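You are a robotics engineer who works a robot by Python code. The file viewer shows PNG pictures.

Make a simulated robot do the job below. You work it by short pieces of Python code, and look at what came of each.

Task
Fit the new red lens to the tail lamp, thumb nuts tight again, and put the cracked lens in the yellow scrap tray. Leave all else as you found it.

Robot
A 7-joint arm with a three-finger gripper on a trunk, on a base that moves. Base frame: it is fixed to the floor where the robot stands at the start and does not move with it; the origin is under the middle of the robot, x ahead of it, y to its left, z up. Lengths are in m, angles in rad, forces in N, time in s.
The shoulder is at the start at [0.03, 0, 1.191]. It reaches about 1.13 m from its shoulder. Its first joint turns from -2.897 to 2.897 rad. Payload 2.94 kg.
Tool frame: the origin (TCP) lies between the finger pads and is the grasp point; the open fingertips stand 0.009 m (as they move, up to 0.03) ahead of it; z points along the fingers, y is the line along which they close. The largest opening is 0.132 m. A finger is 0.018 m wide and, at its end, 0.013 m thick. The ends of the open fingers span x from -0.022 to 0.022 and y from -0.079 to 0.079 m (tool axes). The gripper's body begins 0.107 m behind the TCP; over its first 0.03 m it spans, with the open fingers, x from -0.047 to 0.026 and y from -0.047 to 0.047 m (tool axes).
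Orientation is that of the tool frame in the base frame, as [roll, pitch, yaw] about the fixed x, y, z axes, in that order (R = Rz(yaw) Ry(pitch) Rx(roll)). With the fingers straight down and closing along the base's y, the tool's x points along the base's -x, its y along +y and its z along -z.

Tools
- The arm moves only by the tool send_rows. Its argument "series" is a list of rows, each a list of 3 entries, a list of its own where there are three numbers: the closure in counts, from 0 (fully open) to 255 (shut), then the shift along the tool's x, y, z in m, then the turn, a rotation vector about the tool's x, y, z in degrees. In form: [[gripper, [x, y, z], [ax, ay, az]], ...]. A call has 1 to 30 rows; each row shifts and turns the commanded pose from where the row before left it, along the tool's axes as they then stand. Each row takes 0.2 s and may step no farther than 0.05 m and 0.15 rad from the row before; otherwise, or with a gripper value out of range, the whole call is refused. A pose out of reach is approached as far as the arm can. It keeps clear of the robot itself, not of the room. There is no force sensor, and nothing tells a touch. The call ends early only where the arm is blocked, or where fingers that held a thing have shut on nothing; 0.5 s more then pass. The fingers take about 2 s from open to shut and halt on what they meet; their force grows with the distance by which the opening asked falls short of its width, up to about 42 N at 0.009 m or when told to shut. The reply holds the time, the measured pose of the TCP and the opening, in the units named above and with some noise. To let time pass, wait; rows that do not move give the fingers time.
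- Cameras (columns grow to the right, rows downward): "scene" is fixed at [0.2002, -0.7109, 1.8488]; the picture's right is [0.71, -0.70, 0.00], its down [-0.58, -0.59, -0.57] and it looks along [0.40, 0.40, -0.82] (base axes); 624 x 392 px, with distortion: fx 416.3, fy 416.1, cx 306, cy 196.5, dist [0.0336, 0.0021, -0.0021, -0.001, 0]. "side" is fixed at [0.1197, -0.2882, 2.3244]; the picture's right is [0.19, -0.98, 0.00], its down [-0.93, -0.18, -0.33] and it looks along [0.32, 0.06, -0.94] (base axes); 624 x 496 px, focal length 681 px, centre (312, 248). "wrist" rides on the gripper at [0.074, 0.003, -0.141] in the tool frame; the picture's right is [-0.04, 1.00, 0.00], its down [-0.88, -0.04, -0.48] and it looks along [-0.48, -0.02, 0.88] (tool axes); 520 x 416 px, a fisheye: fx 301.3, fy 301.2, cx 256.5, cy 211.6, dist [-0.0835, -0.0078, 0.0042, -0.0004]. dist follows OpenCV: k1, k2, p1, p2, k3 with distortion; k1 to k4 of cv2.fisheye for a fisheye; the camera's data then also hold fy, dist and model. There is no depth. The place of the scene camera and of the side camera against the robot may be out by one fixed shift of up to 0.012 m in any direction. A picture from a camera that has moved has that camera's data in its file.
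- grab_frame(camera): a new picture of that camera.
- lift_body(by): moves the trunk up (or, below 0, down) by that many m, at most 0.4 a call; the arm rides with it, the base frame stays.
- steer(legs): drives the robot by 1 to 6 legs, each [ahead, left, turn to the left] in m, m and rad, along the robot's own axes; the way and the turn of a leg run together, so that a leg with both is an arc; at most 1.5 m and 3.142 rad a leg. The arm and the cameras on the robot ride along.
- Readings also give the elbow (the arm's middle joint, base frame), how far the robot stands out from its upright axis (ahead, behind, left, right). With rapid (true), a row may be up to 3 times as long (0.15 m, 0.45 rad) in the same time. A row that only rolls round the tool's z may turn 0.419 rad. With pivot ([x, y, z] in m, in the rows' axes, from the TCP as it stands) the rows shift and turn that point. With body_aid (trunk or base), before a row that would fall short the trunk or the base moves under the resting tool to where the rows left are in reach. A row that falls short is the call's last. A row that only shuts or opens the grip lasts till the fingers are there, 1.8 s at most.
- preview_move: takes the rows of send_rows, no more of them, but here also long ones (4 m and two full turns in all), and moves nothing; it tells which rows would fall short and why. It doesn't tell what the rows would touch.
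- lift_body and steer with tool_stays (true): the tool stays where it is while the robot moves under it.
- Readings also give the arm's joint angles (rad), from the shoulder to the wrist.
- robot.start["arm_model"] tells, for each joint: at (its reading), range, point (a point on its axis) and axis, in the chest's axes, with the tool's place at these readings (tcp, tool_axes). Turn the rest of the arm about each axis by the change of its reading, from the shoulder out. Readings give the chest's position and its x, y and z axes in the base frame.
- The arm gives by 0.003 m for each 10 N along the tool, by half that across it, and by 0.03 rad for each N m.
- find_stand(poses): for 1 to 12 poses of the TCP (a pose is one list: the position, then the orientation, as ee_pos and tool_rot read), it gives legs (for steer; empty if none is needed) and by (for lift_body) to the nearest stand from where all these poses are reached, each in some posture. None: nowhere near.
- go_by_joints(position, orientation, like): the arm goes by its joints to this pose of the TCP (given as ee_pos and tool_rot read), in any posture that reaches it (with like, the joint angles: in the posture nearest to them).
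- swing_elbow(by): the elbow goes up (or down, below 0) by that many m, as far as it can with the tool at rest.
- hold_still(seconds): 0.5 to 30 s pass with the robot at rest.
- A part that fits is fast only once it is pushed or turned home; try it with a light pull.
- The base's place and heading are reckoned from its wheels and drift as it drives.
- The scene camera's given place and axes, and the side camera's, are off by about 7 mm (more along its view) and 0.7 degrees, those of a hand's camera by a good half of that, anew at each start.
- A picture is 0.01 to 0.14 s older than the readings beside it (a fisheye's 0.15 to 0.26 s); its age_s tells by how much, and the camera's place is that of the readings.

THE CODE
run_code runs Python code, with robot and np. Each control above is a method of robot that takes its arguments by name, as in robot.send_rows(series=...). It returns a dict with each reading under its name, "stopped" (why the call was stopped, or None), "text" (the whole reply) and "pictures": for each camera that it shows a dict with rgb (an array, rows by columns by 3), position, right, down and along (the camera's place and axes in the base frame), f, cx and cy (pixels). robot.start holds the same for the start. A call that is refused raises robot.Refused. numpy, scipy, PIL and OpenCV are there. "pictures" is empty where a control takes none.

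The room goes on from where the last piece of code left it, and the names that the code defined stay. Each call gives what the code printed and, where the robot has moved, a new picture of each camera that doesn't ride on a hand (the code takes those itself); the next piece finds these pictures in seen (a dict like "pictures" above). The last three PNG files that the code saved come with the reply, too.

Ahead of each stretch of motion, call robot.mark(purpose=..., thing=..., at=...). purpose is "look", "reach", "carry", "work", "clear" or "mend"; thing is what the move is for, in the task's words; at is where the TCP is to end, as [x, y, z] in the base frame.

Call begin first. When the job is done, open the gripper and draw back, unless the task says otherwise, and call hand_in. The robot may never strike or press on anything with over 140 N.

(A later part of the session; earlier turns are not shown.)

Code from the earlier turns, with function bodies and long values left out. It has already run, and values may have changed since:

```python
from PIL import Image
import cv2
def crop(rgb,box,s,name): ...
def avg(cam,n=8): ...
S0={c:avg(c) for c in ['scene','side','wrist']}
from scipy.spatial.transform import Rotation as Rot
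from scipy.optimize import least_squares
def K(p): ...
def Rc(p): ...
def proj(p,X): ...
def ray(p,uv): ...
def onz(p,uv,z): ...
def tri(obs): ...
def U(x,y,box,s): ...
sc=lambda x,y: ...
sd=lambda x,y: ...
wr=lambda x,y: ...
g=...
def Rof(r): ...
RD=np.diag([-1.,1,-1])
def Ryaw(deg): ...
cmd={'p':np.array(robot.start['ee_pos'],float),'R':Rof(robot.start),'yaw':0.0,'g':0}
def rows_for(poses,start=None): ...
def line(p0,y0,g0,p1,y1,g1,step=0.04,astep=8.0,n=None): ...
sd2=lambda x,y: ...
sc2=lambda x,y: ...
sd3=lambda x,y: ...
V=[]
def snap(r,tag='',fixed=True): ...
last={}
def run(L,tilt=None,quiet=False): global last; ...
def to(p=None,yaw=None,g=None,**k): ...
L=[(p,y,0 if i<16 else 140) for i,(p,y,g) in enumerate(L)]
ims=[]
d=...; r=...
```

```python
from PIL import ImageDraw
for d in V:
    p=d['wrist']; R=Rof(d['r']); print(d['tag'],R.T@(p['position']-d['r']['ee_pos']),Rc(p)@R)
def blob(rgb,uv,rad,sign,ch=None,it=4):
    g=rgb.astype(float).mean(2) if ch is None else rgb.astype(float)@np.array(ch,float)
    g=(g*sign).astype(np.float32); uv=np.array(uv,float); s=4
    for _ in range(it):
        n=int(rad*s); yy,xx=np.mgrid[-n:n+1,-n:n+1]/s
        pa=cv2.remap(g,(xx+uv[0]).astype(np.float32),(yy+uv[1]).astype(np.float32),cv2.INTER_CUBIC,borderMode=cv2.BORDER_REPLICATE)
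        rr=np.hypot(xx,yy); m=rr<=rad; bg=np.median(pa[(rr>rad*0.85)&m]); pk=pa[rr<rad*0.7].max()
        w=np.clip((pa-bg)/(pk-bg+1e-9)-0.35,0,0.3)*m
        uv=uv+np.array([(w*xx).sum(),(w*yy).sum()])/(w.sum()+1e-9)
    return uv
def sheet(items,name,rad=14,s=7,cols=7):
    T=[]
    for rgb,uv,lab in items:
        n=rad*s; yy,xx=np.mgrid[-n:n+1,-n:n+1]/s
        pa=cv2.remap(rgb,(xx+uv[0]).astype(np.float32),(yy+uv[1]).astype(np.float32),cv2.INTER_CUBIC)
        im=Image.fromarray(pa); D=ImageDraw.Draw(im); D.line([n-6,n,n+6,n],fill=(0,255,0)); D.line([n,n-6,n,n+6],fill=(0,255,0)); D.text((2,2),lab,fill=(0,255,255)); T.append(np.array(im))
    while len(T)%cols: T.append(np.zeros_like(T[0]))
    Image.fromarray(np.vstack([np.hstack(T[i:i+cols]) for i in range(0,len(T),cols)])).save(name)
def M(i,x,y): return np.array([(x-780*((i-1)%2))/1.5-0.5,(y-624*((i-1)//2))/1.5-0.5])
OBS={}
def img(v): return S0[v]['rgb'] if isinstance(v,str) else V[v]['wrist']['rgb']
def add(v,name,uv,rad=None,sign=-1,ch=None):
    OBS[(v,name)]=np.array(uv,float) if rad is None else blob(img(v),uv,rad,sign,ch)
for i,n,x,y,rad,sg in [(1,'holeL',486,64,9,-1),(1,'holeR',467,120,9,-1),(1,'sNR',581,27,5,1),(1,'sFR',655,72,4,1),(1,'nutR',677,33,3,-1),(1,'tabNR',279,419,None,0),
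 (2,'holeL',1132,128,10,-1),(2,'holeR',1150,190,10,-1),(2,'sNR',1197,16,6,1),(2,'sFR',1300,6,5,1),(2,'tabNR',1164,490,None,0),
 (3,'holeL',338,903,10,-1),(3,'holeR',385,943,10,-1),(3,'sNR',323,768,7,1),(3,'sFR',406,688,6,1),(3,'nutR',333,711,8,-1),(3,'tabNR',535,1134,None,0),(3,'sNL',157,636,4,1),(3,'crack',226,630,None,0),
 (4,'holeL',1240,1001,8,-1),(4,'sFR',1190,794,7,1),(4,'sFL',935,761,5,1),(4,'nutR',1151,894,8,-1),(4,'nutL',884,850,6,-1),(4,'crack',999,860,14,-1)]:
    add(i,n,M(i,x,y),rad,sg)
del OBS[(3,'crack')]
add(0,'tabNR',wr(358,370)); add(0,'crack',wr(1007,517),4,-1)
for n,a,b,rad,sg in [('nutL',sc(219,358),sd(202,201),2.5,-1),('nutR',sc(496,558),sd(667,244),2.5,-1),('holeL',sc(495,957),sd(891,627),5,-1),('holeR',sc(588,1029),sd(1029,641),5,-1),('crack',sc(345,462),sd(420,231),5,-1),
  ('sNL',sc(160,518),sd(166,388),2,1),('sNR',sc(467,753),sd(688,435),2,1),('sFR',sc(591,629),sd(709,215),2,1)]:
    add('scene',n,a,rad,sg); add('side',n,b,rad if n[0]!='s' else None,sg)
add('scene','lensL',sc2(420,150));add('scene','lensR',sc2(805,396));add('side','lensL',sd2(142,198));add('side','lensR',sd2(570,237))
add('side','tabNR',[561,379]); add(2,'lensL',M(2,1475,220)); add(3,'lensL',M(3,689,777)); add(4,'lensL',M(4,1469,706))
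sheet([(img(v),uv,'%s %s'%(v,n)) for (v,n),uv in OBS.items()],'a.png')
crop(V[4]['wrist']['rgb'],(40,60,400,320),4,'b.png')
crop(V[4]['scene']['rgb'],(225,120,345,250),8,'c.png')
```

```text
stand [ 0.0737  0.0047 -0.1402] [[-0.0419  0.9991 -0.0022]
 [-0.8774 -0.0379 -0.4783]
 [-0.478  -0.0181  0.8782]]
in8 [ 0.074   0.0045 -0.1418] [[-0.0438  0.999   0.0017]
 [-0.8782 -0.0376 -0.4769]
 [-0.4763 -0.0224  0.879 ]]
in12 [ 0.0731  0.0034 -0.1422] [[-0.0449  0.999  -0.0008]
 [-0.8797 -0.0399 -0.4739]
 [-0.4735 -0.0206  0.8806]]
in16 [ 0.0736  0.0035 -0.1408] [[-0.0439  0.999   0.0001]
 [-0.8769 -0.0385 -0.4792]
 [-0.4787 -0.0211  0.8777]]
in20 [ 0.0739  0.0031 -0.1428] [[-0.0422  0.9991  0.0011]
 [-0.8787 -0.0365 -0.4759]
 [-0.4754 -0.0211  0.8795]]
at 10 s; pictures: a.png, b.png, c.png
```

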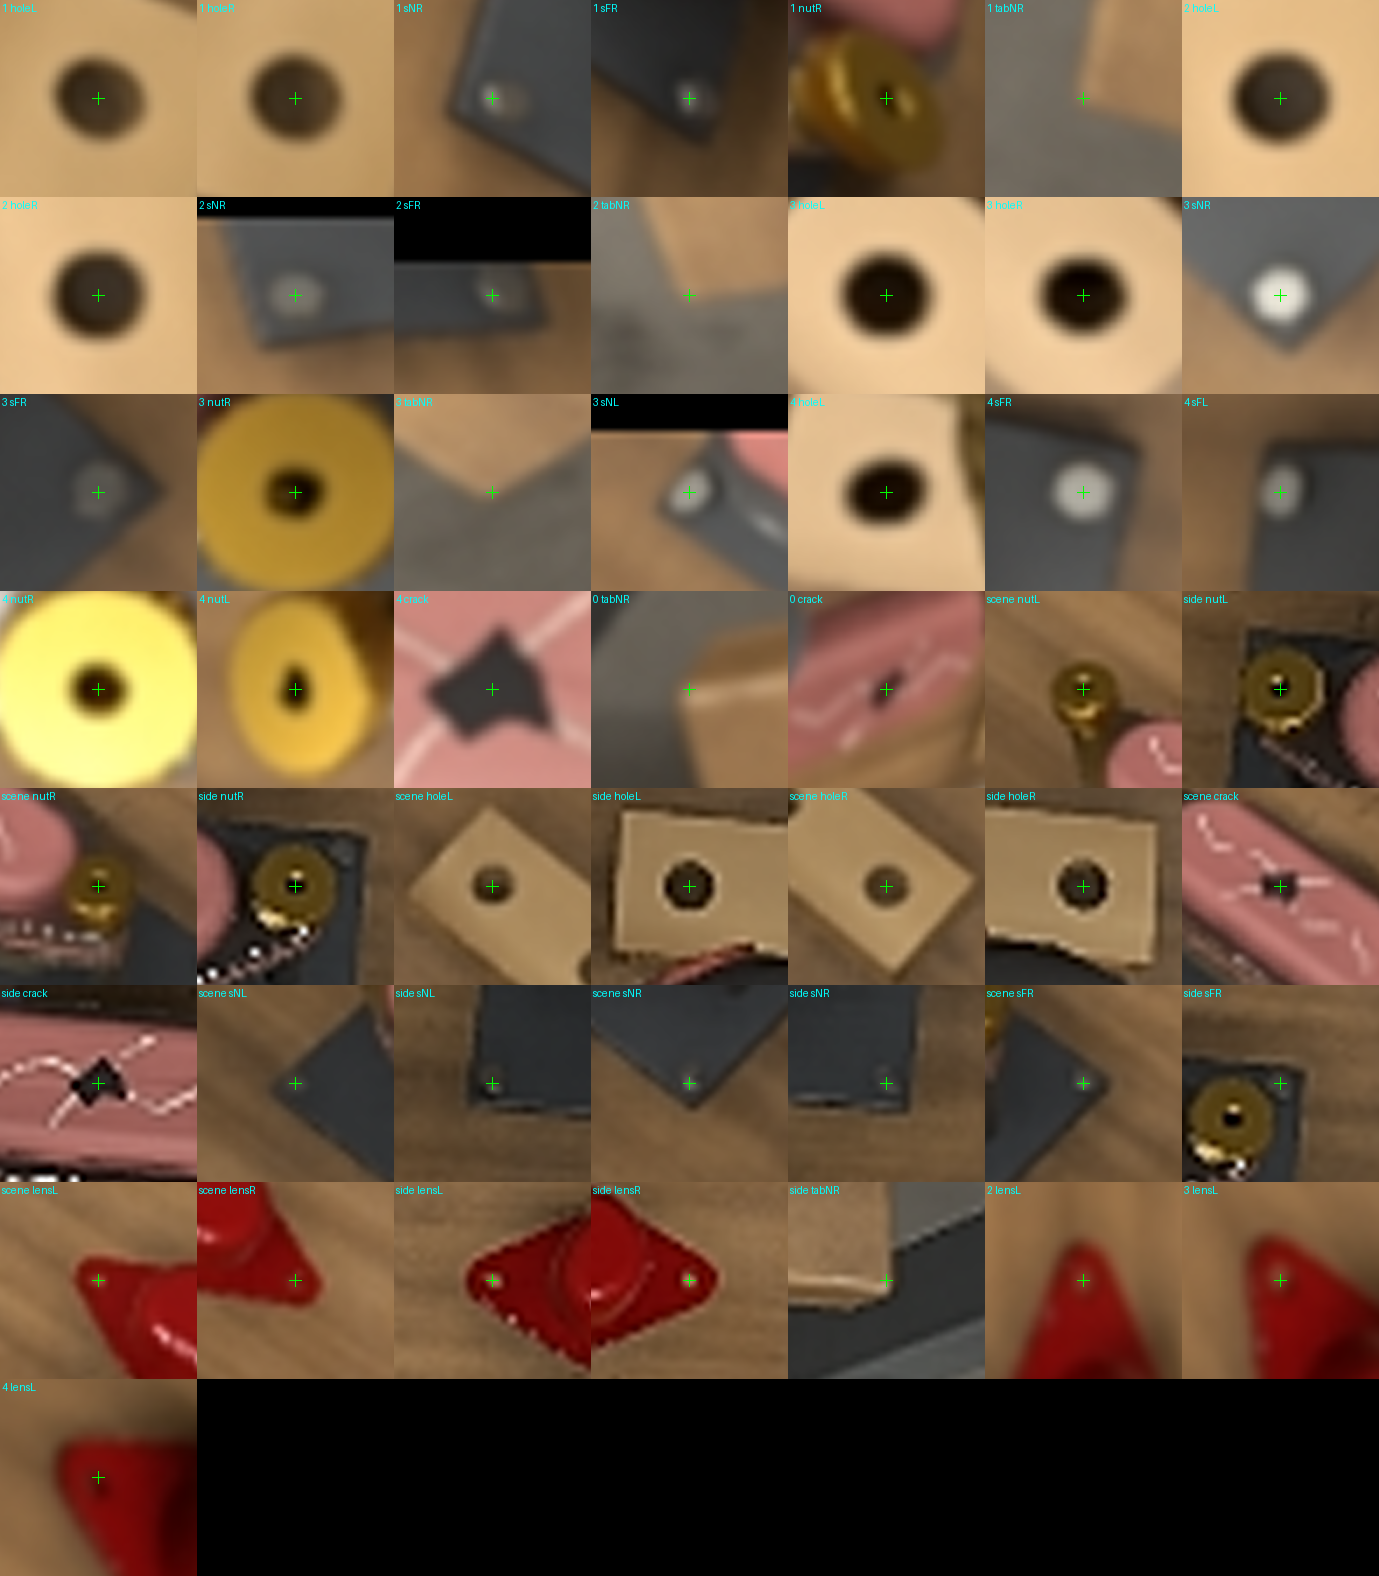

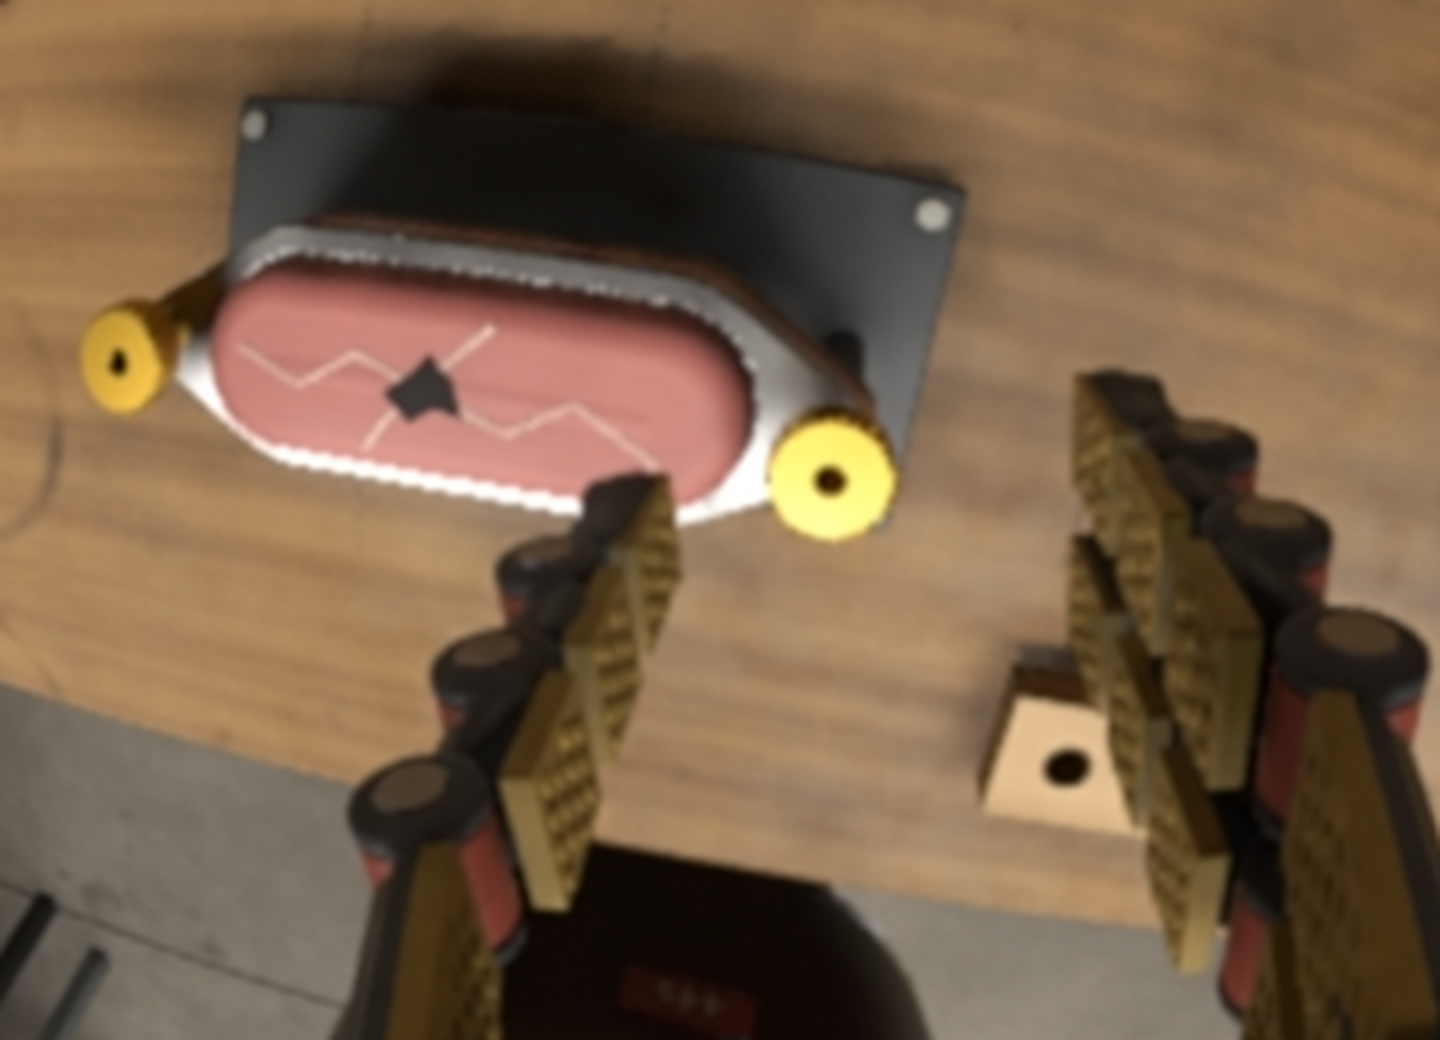

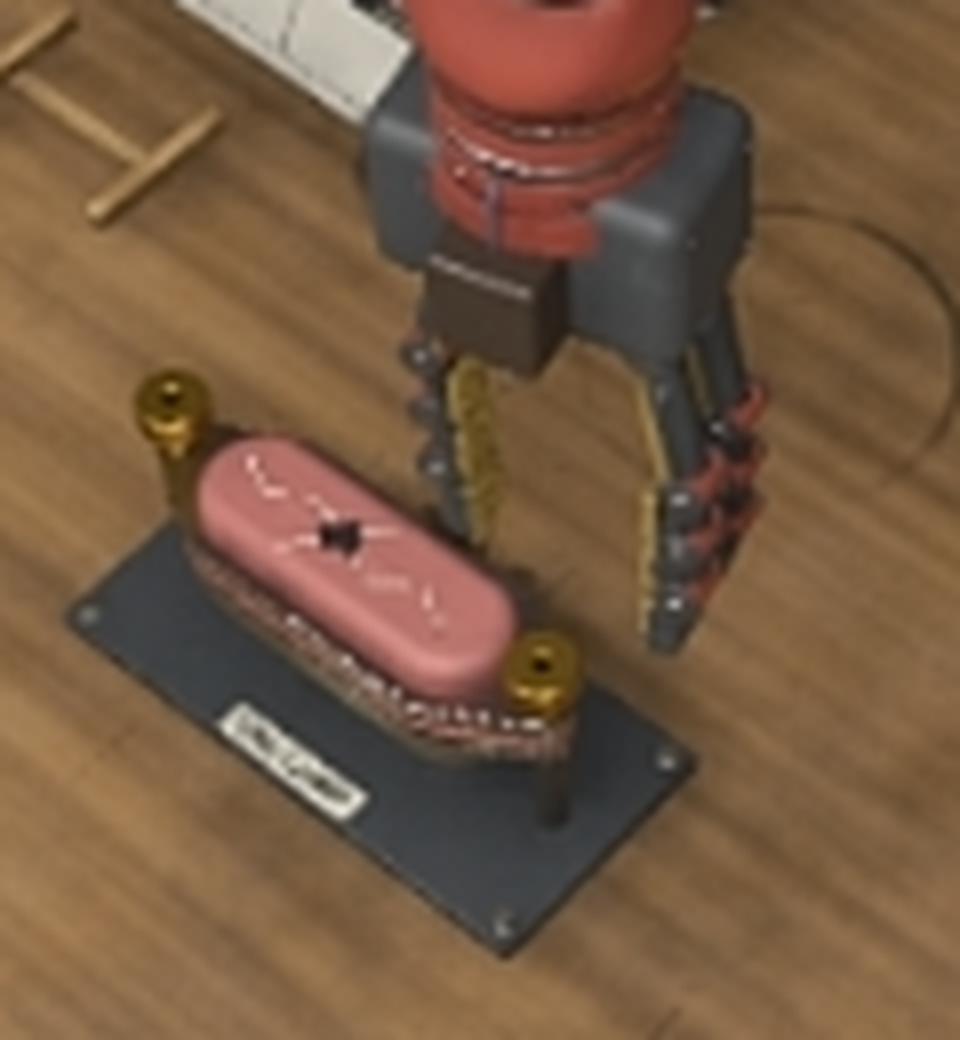

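```python
Rct=Rot.from_matrix([Rc(d['wrist'])@Rof(d['r']) for d in V]+[Rc(S0['wrist'])@Rof(robot.start)]).mean().as_matrix()
tct=np.array([0.074,0.0033,-0.141]); print(Rct)
def tool_of(p):
    R=Rc(p).T@Rct; return p['position']-R@tct,R
for d in V:
    t,R=tool_of(d['wrist']); print(d['tag'],np.round((t-d['cmd']['p'])*1000,1),Rot.from_matrix(R@d['cmd']['R'].T).as_rotvec(degrees=True))
OBS[(1,'sNR')]+= [1.5,0.5]; OBS[(2,'sFR')]+=[1.3,-0.7]; OBS[(4,'lensL')]+=[0.3,1.2]
SIG={k:(1.0 if (k[1] in('tabNR','lensL','lensR') or k in[(1,'sNR'),(1,'sFR'),(2,'sFR'),(1,'nutR'),(0,'crack')]) else 0.3) for k in OBS}
CAL={'w':np.zeros(6),'scene':np.zeros(6),'side':np.zeros(6)}; DV={}
def corr(p,x,dv=None):
    R=Rc(p); q=dict(p); q['position']=p['position']+R.T@x[:3]; R2=Rot.from_rotvec(x[3:]).as_matrix()@R
    if dv is not None: q['position']=q['position']+dv[:3]; R2=Rot.from_rotvec(dv[3:]).as_matrix()@R2
    q['right'],q['down'],q['along']=R2; return q
def cam(v): return corr(S0[v],CAL[v]) if isinstance(v,str) else corr(V[v]['wrist'],CAL['w'],DV.get(v if v>=0 else len(V)+v))
PT={}
def BA(sp=0.0004,sr=0.0008,extra=None,show=True):
    names=sorted({n for v,n in OBS}); vs=sorted({v for v,n in OBS if not isinstance(v,str)})
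    names=[n for n in names if sum(1 for k in OBS if k[1]==n)>1]
    X0=[tri([(cam(v),uv) for (v,m),uv in OBS.items() if m==n])[0] for n in names]
    x0=np.r_[CAL['w'],CAL['scene'],CAL['side'],np.zeros(6*len(vs)),np.ravel(X0)]
    def un(x):
        return {'w':x[:6],'scene':x[6:12],'side':x[12:18]},{v:x[18+6*i:24+6*i] for i,v in enumerate(vs)},dict(zip(names,x[18+6*len(vs):].reshape(-1,3)))
    def f(x,lab=None):
        c,dv,pt=un(x); res=[c['w']/np.r_[[0.004]*3,[0.007]*3],c['scene']/np.r_[[0.012]*3,[0.015]*3],c['side']/np.r_[[0.012]*3,[0.015]*3]]
        for v in vs: res.append(dv[v]/np.r_[[sp]*3,[sr]*3])
        for v in vs+['scene','side']:
            ks=[k for k in OBS if k[0]==v and k[1] in pt]
            if not ks: continue
            p=corr(S0[v],c[v]) if isinstance(v,str) else corr(V[v]['wrist'],c['w'],dv[v])
            e=proj(p,[pt[k[1]] for k in ks])-np.array([OBS[k] for k in ks])
            if lab is not None: lab.update(zip(ks,e))
            res.append((e/np.array([SIG.get(k,0.3) for k in ks])[:,None]).ravel())
        if extra: res.append(extra(pt))
        return np.concatenate(res)
    s=least_squares(f,x0,x_scale=0.001,loss='soft_l1',f_scale=2); c,dv,pt=un(s.x); CAL.update(c); DV.clear(); DV.update(dv); PT.update(pt)
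    sg=np.sqrt(np.diag(np.linalg.inv(s.jac.T@s.jac))); cs,_,ps=un(sg); lab={}; f(s.x,lab)
    print('cost',s.cost,'n',len(s.fun)-len(s.x),'w',c['w'],cs['w'])
    if show:
        for n in names: print(n,pt[n],np.round(ps[n]*1000,1))
        print({k:np.round(e,1) for k,e in lab.items() if np.abs(e).max()>0.8})
        print({v:np.round(d*1000,1) for v,d in dv.items()})
ex=lambda pt:np.array([pt['nutL'][2]-pt['nutR'][2],pt['holeL'][2]-pt['holeR'][2],pt['sNR'][2]-pt['sFR'][2],pt['sNR'][2]-pt['sNL'][2],pt['lensL'][2]-pt['lensR'][2]])/0.0005
BA(extra=ex); print(CAL)
```

```text
[[-0.0432  0.9991  0.0002]
 [-0.8781 -0.0379 -0.477 ]
 [-0.4766 -0.0207  0.8789]]
stand [ 0.5  1.8 -0.7] [ 0.1339 -0.0898  0.0717]
in8 [ 1.4 -2.6 -0.3] [ 0.242  -0.2045  0.0326]
in12 [-0.3 -1.9  0.2] [0.0286 0.0253 0.004 ]
in16 [ 0.8  1.6 -0.8] [-0.0891  0.1166 -0.1348]
in20 [-1.4 -1.3 -0.9] [ 0.1996 -0.1296  0.2836]
cost 41.85181447095267 n 70 w [-0.0039  0.0004  0.0001 -0.0037 -0.0023  0.0036] [0.0015 0.0023 0.0033 0.0036 0.0033 0.0044]
crack [ 0.5544 -0.168   0.9535] [1.5 1.7 4.3]
holeL [ 0.4629 -0.3586  0.8798] [1.1 1.  4.6]
holeR [ 0.4678 -0.4085  0.8798] [1.  0.9 4.6]
lensL [ 0.7821 -0.4611  0.8653] [2.1 1.7 5.4]
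lensR [ 0.7976 -0.6248  0.8653] [3.1 2.3 5.4]
nutL [ 0.5465 -0.0916  0.9629] [1.8 2.1 4.3]
nutR [ 0.5636 -0.2548  0.9626] [1.1 1.2 4.3]
sFR [ 0.6072 -0.2661  0.87  ] [1.  1.2 4.7]
sNL [ 0.5043 -0.0798  0.8699] [2.  2.3 4.7]
sNR [ 0.5231 -0.2737  0.87  ] [1.2 1.2 4.7]
tabNR [ 0.4257 -0.7598  0.8618] [1.8 2.1 5.1]
{(0, 'crack'): array([-1.5,  0.2]), (1, 'nutR'): array([0.4, 0.9]), (1, 'tabNR'): array([ 0.1, -0.9]), (3, 'lensL'): array([ 0.3, -1. ]), (4, 'holeL'): array([-0.9, -0.1]), (4, 'lensL'): array([-0.6,  1.1])}
{0: array([ 0.1, -0.1, -0. ,  0.1,  0.3, -0. ]), 1: array([ 0.2,  1.1,  0. , -1. , -0.6, -0.4]), 2: array([-0.8, -0.2, -0. ,  0.6,  0.7,  0.4]), 3: array([-0. , -1.5,  0.2,  0.9, -1.4,  0.7]), 4: array([ 0.4,  0.5, -0.2, -0.7,  0.8, -0.5])}
{'w': array([-0.0039,  0.0004,  0.0001, -0.0037, -0.0023,  0.0036]), 'scene': array([-0.0094,  0.0065,  0.0085,  0.0025,  0.0154,  0.0026]), 'side': array([-0.0021,  0.0033, -0.0045,  0.0018,  0.0049,  0.0028])}
at 10 s; pictures: none, as the robot has not moved
```

```python
for d in V: d['raw']={k:d['wrist'][k].copy() for k in('position','right','down','along')}
def setpose(d,al):
    t,R=tool_of(d['raw']); t2=d['cmd']['p']+al*(t-d['cmd']['p']); R2=Rot.from_rotvec(al*Rot.from_matrix(R@d['cmd']['R'].T).as_rotvec()).as_matrix()@d['cmd']['R']
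    d['wrist']['position']=t2+R2@tct; d['wrist']['right'],d['wrist']['down'],d['wrist']['along']=Rct@R2.T
for al in (1,0.66,0.33,0):
    for d in V: setpose(d,al)
    print(al); BA(extra=ex,show=al==0); print(PT['nutR'])
for d in V: print(d['r']['chest position'],d['r']['chest axes'],d['r']['robot x, y, heading'])
```

```text
1
cost 41.851814470942756 n 70 w [-0.0039  0.0004  0.0001 -0.0037 -0.0023  0.0036] [0.0015 0.0023 0.0033 0.0036 0.0033 0.0044]
[ 0.5636 -0.2548  0.9626]
0.66
cost 36.11608889033208 n 70 w [-0.0033  0.0011  0.     -0.0032 -0.002   0.0039] [0.0015 0.0023 0.0033 0.0035 0.0033 0.0043]
[ 0.5633 -0.2553  0.9632]
0.33
cost 33.360099591806154 n 70 w [-0.0027  0.0016 -0.0001 -0.0024 -0.0013  0.0037] [0.0015 0.0023 0.0033 0.0035 0.0032 0.0043]
[ 0.5632 -0.2558  0.9637]
0
cost 34.06316415908708 n 70 w [-0.0021  0.0018 -0.0002 -0.0015 -0.0004  0.0031] [0.0015 0.0023 0.0034 0.0035 0.0032 0.0043]
crack [ 0.5547 -0.1691  0.9549] [1.5 1.6 4.4]
holeL [ 0.4627 -0.3595  0.8833] [1.1 1.  4.6]
holeR [ 0.4677 -0.4091  0.8832] [0.9 0.9 4.6]
lensL [ 0.7797 -0.4617  0.869 ] [2.  1.7 5.4]
lensR [ 0.7954 -0.625   0.8691] [3.  2.3 5.4]
nutL [ 0.5472 -0.0926  0.9641] [1.8 2.1 4.3]
nutR [ 0.5632 -0.2562  0.9639] [1.1 1.2 4.3]
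sFR [ 0.6066 -0.2676  0.8728] [1.  1.2 4.7]
sNL [ 0.504  -0.0816  0.8729] [2.  2.2 4.7]
sNR [ 0.5227 -0.2751  0.8728] [1.1 1.2 4.7]
tabNR [ 0.4255 -0.7606  0.8644] [1.7 2.1 5.1]
{(1, 'nutR'): array([0.3, 1. ]), (1, 'tabNR'): array([ 0.4, -0.9]), (4, 'lensL'): array([-0.8,  0.7])}
{0: array([-0. , -0.1, -0. , -0.1,  0.2,  0. ]), 1: array([ 0.6,  0.6,  0.1, -0.5, -0.9, -0.6]), 2: array([-2.2, -0.8,  0.1,  1.3,  0.8,  0.5]), 3: array([ 0.2,  0.1,  0.2,  0.1, -0.5,  0.4]), 4: array([ 0.2,  0. , -0.3, -0.5,  0.3, -0.2])}
[ 0.5632 -0.2562  0.9639]
[0.0504, -0.2783, 1.1898] [[1.0, -0.0091, -0.0015], [0.0091, 1.0, 0.0001], [0.0015, -0.0001, 1.0]] [0.051, -0.2792, -0.011]
[0.0528, -0.2773, 1.1909] [[1.0, -0.009, -0.0026], [0.009, 1.0, 0.0003], [0.0026, -0.0003, 1.0]] [0.051, -0.2788, -0.011]
[0.0537, -0.2778, 1.1895] [[1.0, -0.0091, -0.0035], [0.0091, 1.0, -0.0004], [0.0035, 0.0004, 1.0]] [0.051, -0.2788, -0.011]
[0.0538, -0.2769, 1.1902] [[1.0, -0.0091, -0.0041], [0.0091, 1.0, -0.0009], [0.0041, 0.0008, 1.0]] [0.051, -0.2788, -0.011]
[0.0537, -0.2767, 1.1902] [[1.0, -0.009, -0.004], [0.009, 1.0, -0.001], [0.004, 0.001, 1.0]] [0.051, -0.2788, -0.011]
at 10 s; pictures: none, as the robot has not moved
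```

```python
AL=0.35
for d in V: setpose(d,AL)
BA(extra=ex,show=False)
def toolcam():
    p=dict(V[0]['wrist']); p['position']=tct.copy(); p['right'],p['down'],p['along']=Rct; return corr(p,CAL['w'])
def overlay(p,curves,box,s,name=None,rgb=None,pts=(),gamma=1.0):
    rgb=p['rgb'] if rgb is None else rgb
    if gamma!=1: rgb=(255*(rgb/255.)**gamma).astype(np.uint8)
    im=Image.fromarray(rgb).crop(box); im=im.resize((im.width*s,im.height*s),Image.BICUBIC); D=ImageDraw.Draw(im)
    cols=[(0,255,0),(0,255,255),(255,0,255),(80,80,255),(255,255,255)]
    for i,c in enumerate(curves):
        uv=(proj(p,c)+0.5-box[:2])*s; D.line([tuple(u) for u in uv],fill=cols[i%5])
    for X in pts:
        u=((proj(p,X)+0.5-box[:2])*s)[0]; D.line([u[0]-6,u[1],u[0]+6,u[1]],fill=(0,255,0)); D.line([u[0],u[1]-6,u[0],u[1]+6],fill=(0,255,0))
    if name: im.save(name)
    return np.array(im)
def pads(w,z,l=0.02):
    return [np.array([[a,y,z-l],[a,y,z],[b,y,z],[b,y,z-l]]) for a,b,y in[(-.009,.009,-w/2),(.004,.022,w/2),(-.022,-.004,w/2)]]
overlay(toolcam(),pads(0.132,0.009),(80,140,460,300),4,'a.png',V[3]['wrist']['rgb'],gamma=0.7)
overlay(toolcam(),pads(0.0598,0.028),(160,135,380,275),7,'b.png',V[4]['wrist']['rgb'],gamma=0.7)
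```

```text
cost 33.43342803029341 n 70 w [-0.0027  0.0016 -0.0001 -0.0024 -0.0013  0.0037] [0.0015 0.0023 0.0033 0.0035 0.0032 0.0043]
at 10 s; pictures: a.png, b.png
```

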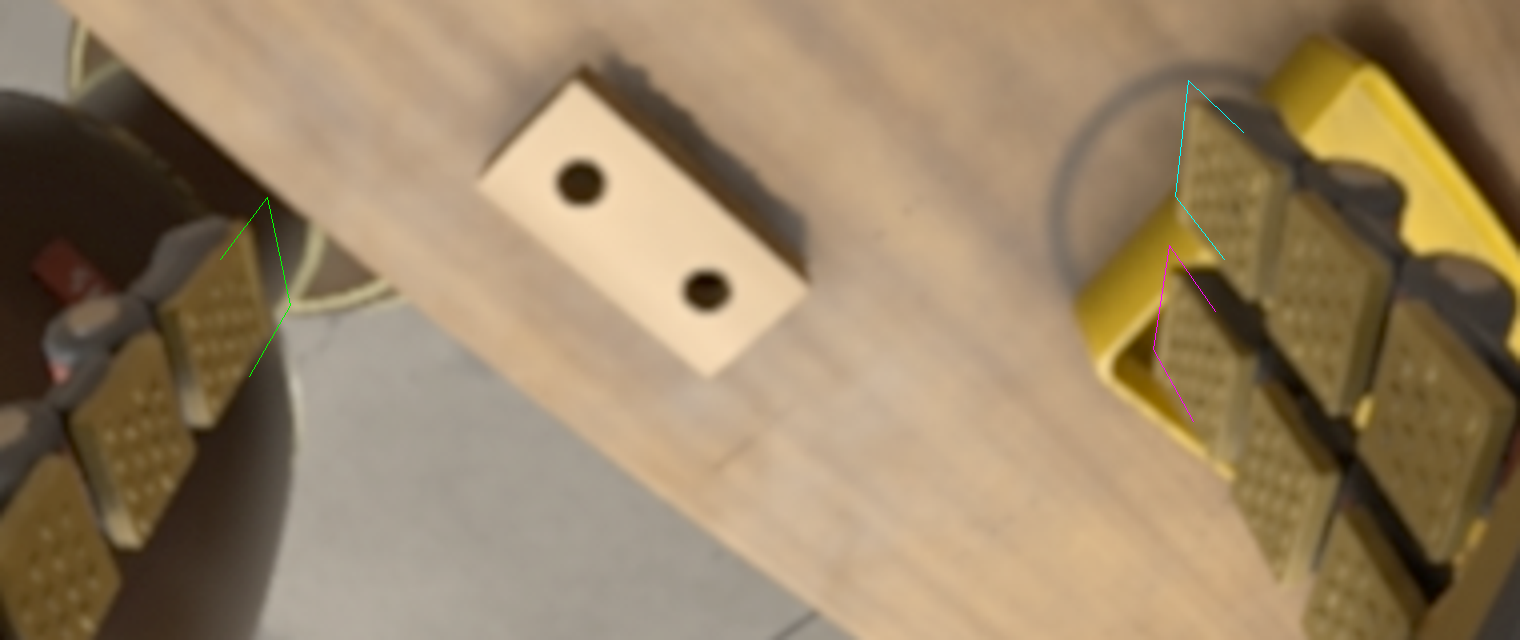

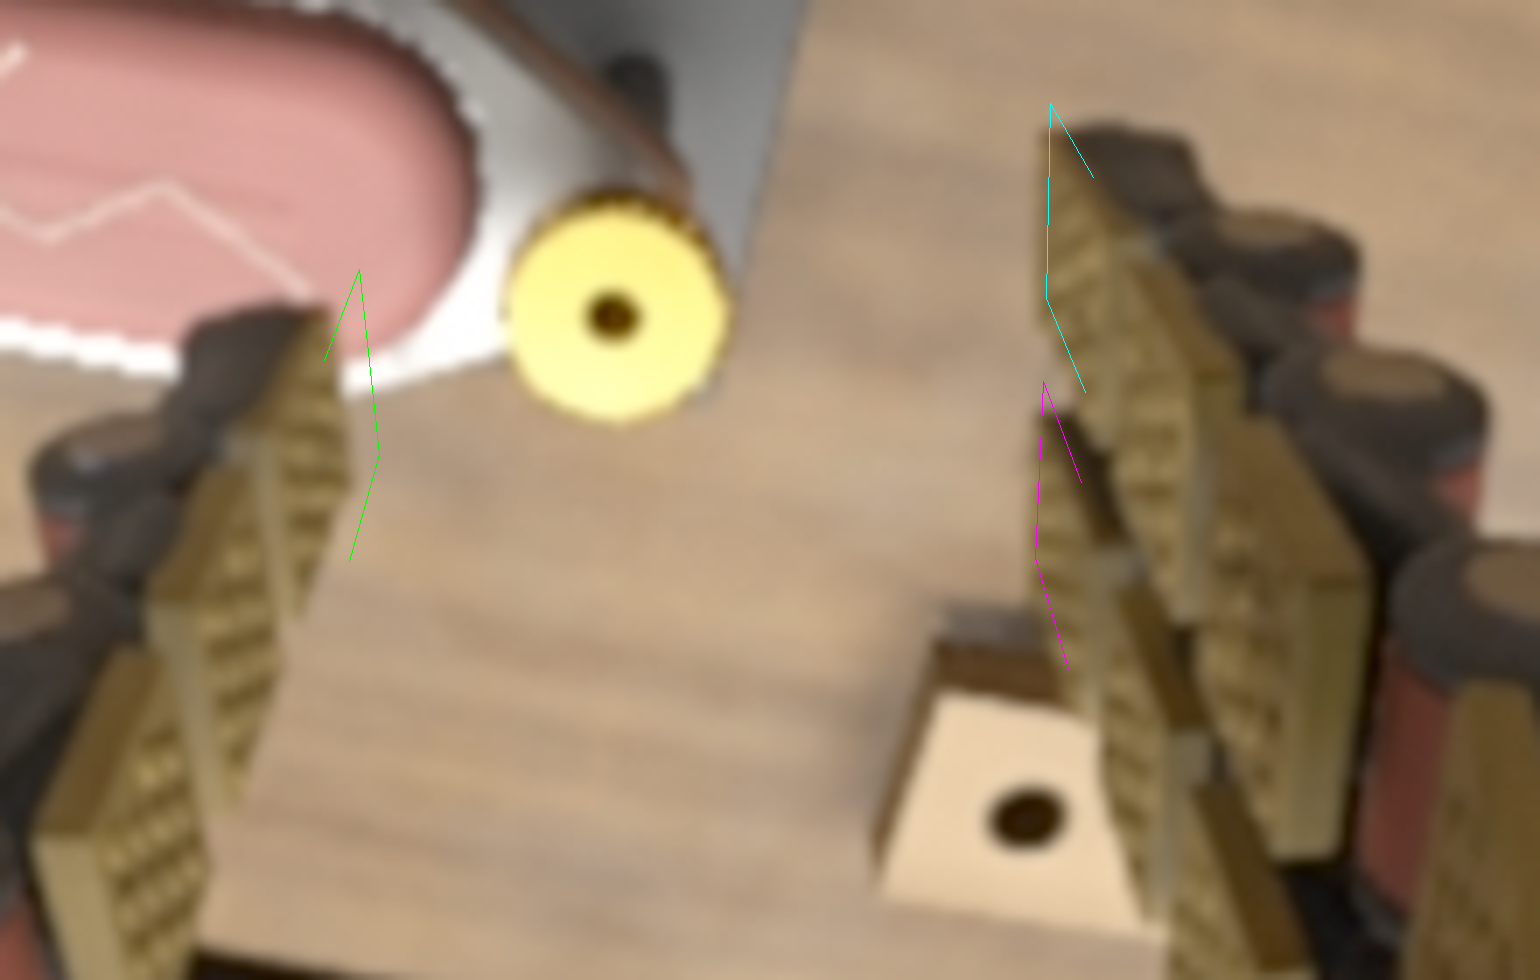

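```python
FO=[(0.132,np.array([U(x,y,(80,140),4) for x,y in[(250,222),(272,328),(1192,97),(1179,211),(1170,268),(1155,372)]])),
    (0.0598,np.array([U(x,y,(160,135),7) for x,y in[(328,312),(351,490),(1041,131),(1040,322),(1036,412),(1029,592)]]))]
def corners(w,z): return np.array([[.009,-w/2,z],[-.009,-w/2,z],[.022,w/2,z],[.004,w/2,z],[-.004,w/2,z],[-.022,w/2,z]])
TC0=dict(V[0]['wrist']); TC0['position']=tct.copy(); TC0['right'],TC0['down'],TC0['along']=Rct
def BA(sp=0.0006,sr=0.001,extra=None,show=True):
    names=sorted({n for v,n in OBS}); vs=sorted({v for v,n in OBS if not isinstance(v,str)})
    names=[n for n in names if sum(1 for k in OBS if k[1]==n)>1]
    X0=[tri([(cam(v),uv) for (v,m),uv in OBS.items() if m==n])[0] for n in names]
    nf=len(FO)
    x0=np.r_[CAL['w'],CAL['scene'],CAL['side'],np.zeros(6*len(vs)),np.ravel(X0),np.ravel([[w,0.009 if i==0 else 0.028] for i,(w,u) in enumerate(FO)])]
    def un(x):
        return {'w':x[:6],'scene':x[6:12],'side':x[12:18]},{v:x[18+6*i:24+6*i] for i,v in enumerate(vs)},dict(zip(names,x[18+6*len(vs):-2*nf].reshape(-1,3))),x[-2*nf:].reshape(-1,2)
    KS={v:[k for k in OBS if k[0]==v and k[1] in names] for v in vs+['scene','side']}
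    def f(x,lab=None):
        c,dv,pt,fz=un(x); res=[c['w']/np.r_[[0.004]*3,[0.007]*3],c['scene']/np.r_[[0.012]*3,[0.015]*3],c['side']/np.r_[[0.012]*3,[0.015]*3]]
        for v in vs: res.append(dv[v]/np.r_[[sp]*3,[sr]*3])
        for v,ks in KS.items():
            if not ks: continue
            p=corr(S0[v],c[v]) if isinstance(v,str) else corr(V[v]['wrist'],c['w'],dv[v])
            e=proj(p,[pt[k[1]] for k in ks])-np.array([OBS[k] for k in ks])
            if lab is not None: lab.update(zip(ks,e))
            res.append((e/np.array([SIG.get(k,0.3) for k in ks])[:,None]).ravel())
        tc=corr(TC0,c['w'])
        for i,(w,u) in enumerate(FO):
            e=proj(tc,corners(*fz[i]))-u; res.append(e.ravel()/0.7); res.append([(fz[i][0]-w)/0.0005])
            if lab is not None: lab['F%d'%i]=e.ravel()
        res.append([(fz[0][1]-0.009)/0.0005])
        if extra: res.append(extra(pt))
        return np.concatenate(res)
    s=least_squares(f,x0,x_scale=0.001,loss='soft_l1',f_scale=2); c,dv,pt,fz=un(s.x); CAL.update(c); DV.clear(); DV.update(dv); PT.update(pt)
    sg=np.sqrt(np.diag(np.linalg.inv(s.jac.T@s.jac))); cs,_,ps,fs=un(sg); lab={}; f(s.x,lab)
    print('cost',s.cost,'n',len(s.fun)-len(s.x),'w',c['w'],cs['w'],'fingers',fz.ravel(),fs.ravel())
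    if show:
        for n in names: print(n,pt[n],np.round(ps[n]*1000,1))
        print({k:np.round(e,1) for k,e in lab.items() if np.abs(e).max()>0.8})
        print({v:np.round(d*1000,1) for v,d in dv.items()})
BA(extra=ex)
def circ(c,r,z=None,n=48):
    a=np.linspace(0,2*np.pi,n+1); return np.c_[c[0]+r*np.cos(a),c[1]+r*np.sin(a),np.full(n+1,c[2] if z is None else z)]
def nutc(c): return [circ(c,0.012),circ(c,0.012,c[2]-0.01),circ(c,0.006,c[2]-0.04)]
def around(p,X,h): 
    u=proj(p,X)[0]; return (int(u[0]-h),int(u[1]-h),int(u[0]-h)+2*h,int(u[1]-h)+2*h)
T=[overlay(cam(v),nutc(PT[n]),around(cam(v),PT[n]-[0,0,0.02],h),s,gamma=0.6) for v,n,h,s in[(4,'nutL',32,8),(4,'nutR',32,8),(1,'nutR',32,8),(3,'nutR',32,8),('scene','nutL',16,16),('scene','nutR',16,16)]]
Image.fromarray(np.vstack([np.hstack(T[:3]),np.hstack(T[3:])])).save('a.png')
```

```text
cost 34.722730570394376 n 93 w [-0.0004 -0.0021  0.004  -0.0001  0.0031 -0.0009] [0.0005 0.0006 0.0008 0.0029 0.0026 0.0021] fingers [0.132  0.0089 0.0601 0.0279] [0.0004 0.0005 0.0004 0.0008]
crack [ 0.5568 -0.1697  0.9502] [0.8 0.9 1.4]
holeL [ 0.4642 -0.359   0.8787] [0.6 0.6 1.5]
holeR [ 0.4689 -0.4085  0.8787] [0.6 0.6 1.5]
lensL [ 0.7802 -0.4626  0.8635] [1.9 1.6 3.1]
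lensR [ 0.7951 -0.6255  0.8635] [2.9 2.3 3.1]
nutL [ 0.5496 -0.0935  0.9595] [0.9 1.1 1.3]
nutR [ 0.5651 -0.2564  0.9592] [0.6 0.6 1.2]
sFR [ 0.6081 -0.268   0.868 ] [0.7 0.7 1.6]
sNL [ 0.5068 -0.082   0.8681] [1.  1.4 1.6]
sNR [ 0.5244 -0.2751  0.868 ] [0.7 0.7 1.5]
tabNR [ 0.4248 -0.7591  0.8597] [1.2 1.8 2.8]
{(0, 'crack'): array([-1. ,  0.2]), (1, 'nutR'): array([0.4, 1.2]), (1, 'tabNR'): array([ 0.1, -0.9]), 'F0': array([-0.7, -0.3,  0.1,  0.5, -0.3, -0.2, -0.4,  1.1,  0.2, -0.7, -0.2, -0.4]), 'F1': array([ 0.5, -1.2,  0.5,  0.2,  0.2, -0.3, -0.1,  1. ,  0.1,  0.2,  0.1,  0.1])}
{0: array([ 0.1, -0.2, -0. ,  0.1,  0.3, -0.1]), 1: array([ 0.5,  0.8,  0.1, -0.7, -0.6, -0.7]), 2: array([-2.1, -0.7,  0. ,  1. ,  0.7,  0.5]), 3: array([-0. , -0.3,  0.4,  0.5, -0.9,  0.9]), 4: array([ 0.5,  0.4, -0.4, -0.8,  0.7, -0.6])}
at 10 s; pictures: a.png
```

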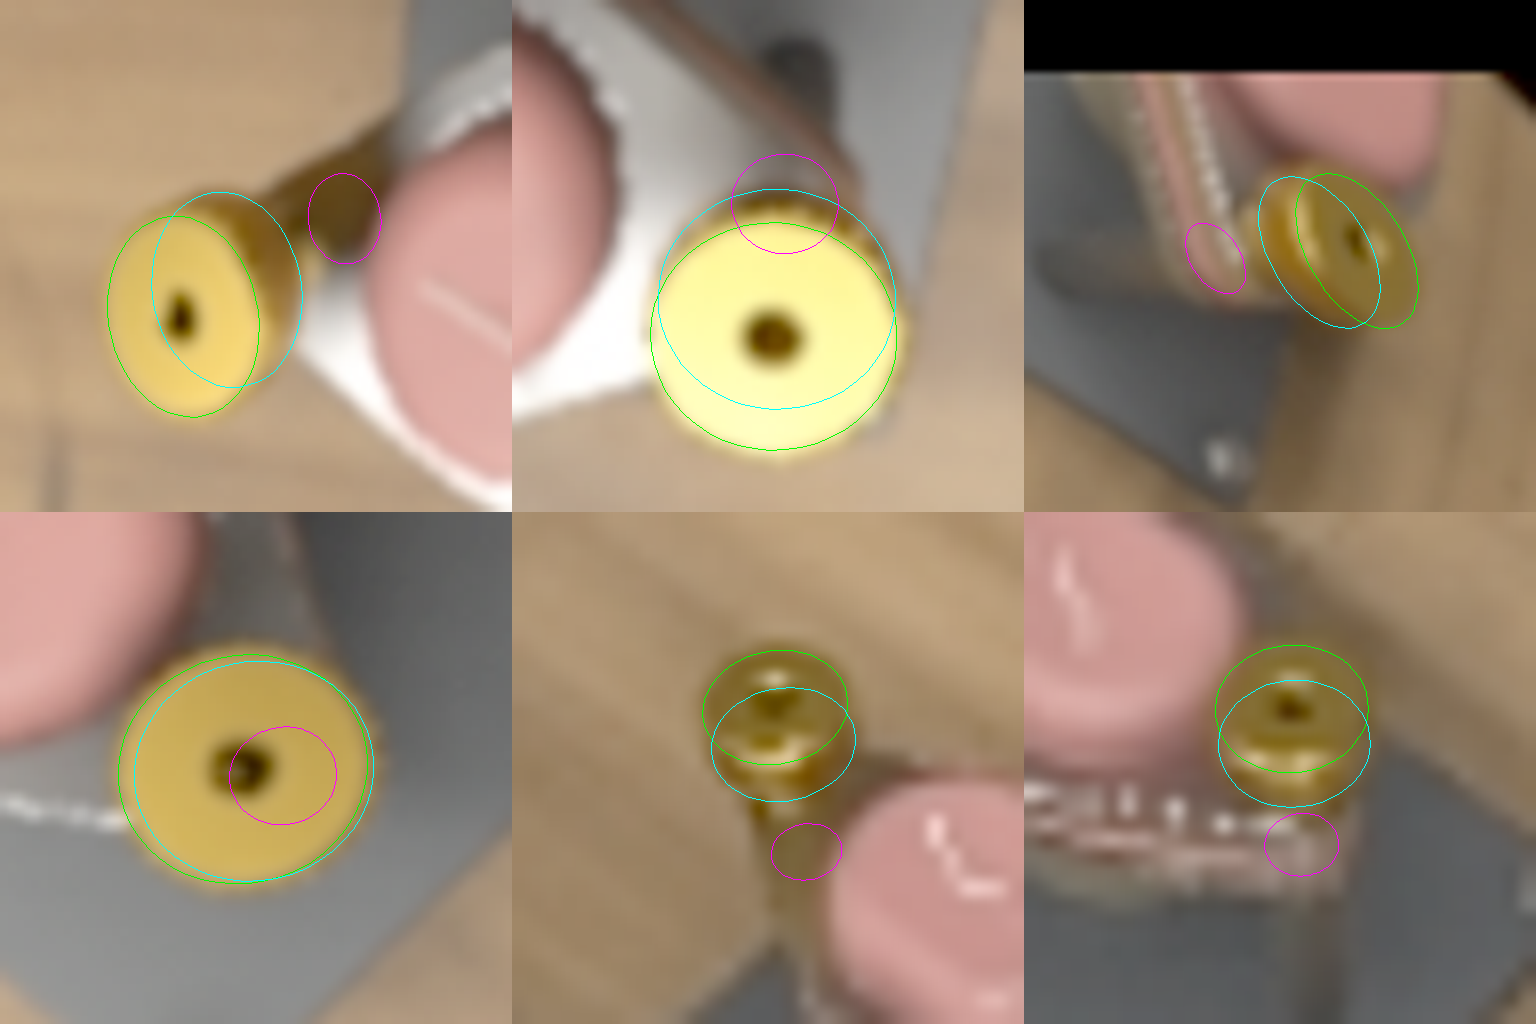

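```python
G=lambda w:int(round(255*(1-w/0.132)))
def snap2(r,tag='',fixed=True):
    d=snap(r,tag,fixed); d['raw']={k:d['wrist'][k].copy() for k in('position','right','down','along')}; setpose(d,AL); return len(V)-1
robot.mark(purpose='reach',thing='right thumb nut',at=[0.565,-0.2565,0.982])
L=[(p,y,G(0.042)) for p,y,g in to([0.565,-0.2565,1.0],-164,n=3)]
r=run(L); v=snap2(r,'aboveR')
def auto(v,lst):
    for n,rad,sg in lst:
        u=proj(cam(v),PT[n])[0]; add(v,n,u,rad,sg); print(n,np.round(u,1),np.round(OBS[(v,n)]-u,1))
auto(v,[('nutR',6,-1),('nutL',4,-1),('crack',11,-1),('sFR',5,1),('sFL',4,1)])
overlay(cam(v),nutc(PT['nutR']),(0,0,520,416),3,'a.png',pts=list(PT.values()))
```

```text
t 10.9 pos [0.562, -0.2582, 0.9986] err mm [-3.  -1.7 -1.4] rot err [0.21 0.   0.04] w 0.0416 q [-0.044, 0.07, 0.592, 1.801, 0.009, 0.675, 2.89] stopped None
nutR [256.3 179.2] [-2. -2.]
nutL [ 48.2 159.4] [-0.5 -1.7]
crack [133.  160.8] [-1.1 -1.9]
sFR [280.6 101. ] [-1.5 -1.1]
Traceback (most recent call last):
  File "code12", line 11, in <module>
    auto(v,[('nutR',6,-1),('nutL',4,-1),('crack',11,-1),('sFR',5,1),('sFL',4,1)])
    ~~~~^^^^^^^^^^^^^^^^^^^^^^^^^^^^^^^^^^^^^^^^^^^^^^^^^^^^^^^^^^^^^^^^^^^^^^^^^
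  File "code12", line 10, in auto
    u=proj(cam(v),PT[n])[0]; add(v,n,u,rad,sg); print(n,np.round(u,1),np.round(OBS[(v,n)]-u,1))
                  ~~^^^
KeyError: 'sFL'
at 11 s; pictures: scene, side
```

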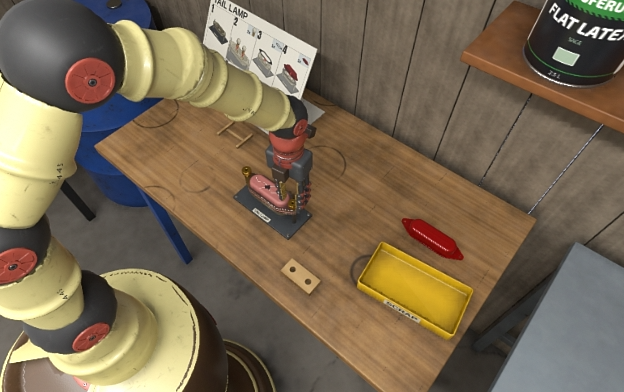

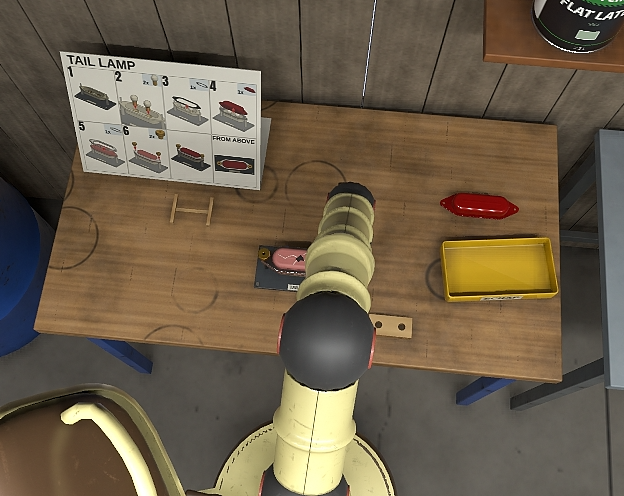

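```python
PT['sFL']=onz(cam(4),OBS[(4,'sFL')],0.868)
auto(v,[('sFL',4,1)])
ex=lambda pt:np.array([pt['nutL'][2]-pt['nutR'][2],pt['holeL'][2]-pt['holeR'][2],pt['sNR'][2]-pt['sFR'][2],pt['sNR'][2]-pt['sNL'][2],pt['sNR'][2]-pt['sFL'][2],pt['lensL'][2]-pt['lensR'][2]])/0.0005
BA(extra=ex,sp=0.0008)
def truetool(p):
    tc=toolcam(); R=Rc(p).T@Rc(tc); return p['position']-R@tc['position'],R
for i in range(len(V)):
    t,R=truetool(cam(i)); print(i,np.round((t-V[i]['cmd']['p'])*1000,1),np.round((tool_of(V[i]['raw'])[0]-V[i]['cmd']['p'])*1000,1),Rot.from_matrix(R@V[i]['cmd']['R'].T).as_rotvec(degrees=True),R.T@(PT['nutR']-t))
overlay(cam(v),nutc(PT['nutR']),(0,0,520,416),3,'a.png',pts=list(PT.values()));
```

```text
sFL [87.1 91.5] [-0.6 -1.4]
cost 33.67904388726848 n 103 w [-0.0004 -0.002   0.0039 -0.0008  0.0031 -0.001 ] [0.0005 0.0006 0.0008 0.0029 0.0026 0.0021] fingers [0.1321 0.0089 0.0601 0.0279] [0.0004 0.0005 0.0004 0.0008]
crack [ 0.5571 -0.169   0.9492] [0.7 0.8 1.4]
holeL [ 0.4643 -0.3587  0.8778] [0.7 0.6 1.5]
holeR [ 0.4689 -0.4083  0.8779] [0.7 0.7 1.5]
lensL [ 0.7808 -0.4625  0.863 ] [2.  1.6 3.1]
lensR [ 0.7956 -0.6256  0.863 ] [2.9 2.3 3.1]
nutL [ 0.55   -0.0926  0.9586] [0.9 1.1 1.2]
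nutR [ 0.5654 -0.2559  0.9584] [0.6 0.6 1.2]
sFL [ 0.59   -0.0725  0.8673] [0.9 1.5 1.6]
sFR [ 0.6085 -0.2674  0.8673] [0.7 0.7 1.6]
sNL [ 0.507  -0.081   0.8673] [1.  1.4 1.6]
sNR [ 0.5246 -0.2746  0.8673] [0.7 0.7 1.6]
tabNR [ 0.4248 -0.7595  0.8589] [1.3 1.9 2.8]
{(0, 'crack'): array([-1.1,  0.1]), (1, 'nutR'): array([0.3, 1.1]), (1, 'tabNR'): array([ 0.2, -0.9]), 'F0': array([-0.7, -0.3,  0.2,  0.5, -0.3, -0.1, -0.4,  1.1,  0.2, -0.7, -0.2, -0.4]), 'F1': array([ 0.5, -1.2,  0.5,  0.2,  0.2, -0.3, -0.2,  1. ,  0.1,  0.2,  0.1,  0.1])}
{0: array([ 0.1, -0.3, -0.1,  0. ,  0.3, -0.1]), 1: array([ 0.5,  0.9, -0. , -0.5, -0.3, -0.5]), 2: array([-2.2, -0.7, -0. ,  0.6,  0.5,  0.4]), 3: array([ 0.2, -0. ,  0.5,  0.3, -0.8,  0.9]), 4: array([ 1. ,  1. , -0.7, -0.7,  0.9, -1. ]), 5: array([-0.3, -0.8,  0.4,  0.3, -0.3,  0.3])}
0 [ 0.3  0.3 -0.3] [ 0.5  1.8 -0.7] [ 0.0317 -0.0312  0.0129] [-0.2249  0.3845  0.158 ]
1 [ 1.1  0.1 -0.2] [ 1.4 -2.6 -0.3] [ 0.1233 -0.0875 -0.006 ] [0.1521 0.2164 0.1284]
2 [-2.4 -1.5  0.1] [-0.3 -1.9  0.2] [-0.0191  0.0484  0.0105] [0.1652 0.0664 0.1124]
3 [0.5 0.4 0.2] [ 0.8  1.6 -0.8] [-0.0539  0.0378  0.0209] [ 0.0823 -0.0239  0.0971]
4 [ 0.6  0.7 -1.1] [-1.4 -1.3 -0.9] [ 0.0974 -0.0805  0.025 ] [-0.0151 -0.009   0.0805]
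5 [-1.3 -2.2  0.3] [-2.7 -3.8 -0.6] [ 0.0734 -0.0194  0.0211] [ 0.0023 -0.0022  0.0419]
at 11 s; pictures: a.png
```

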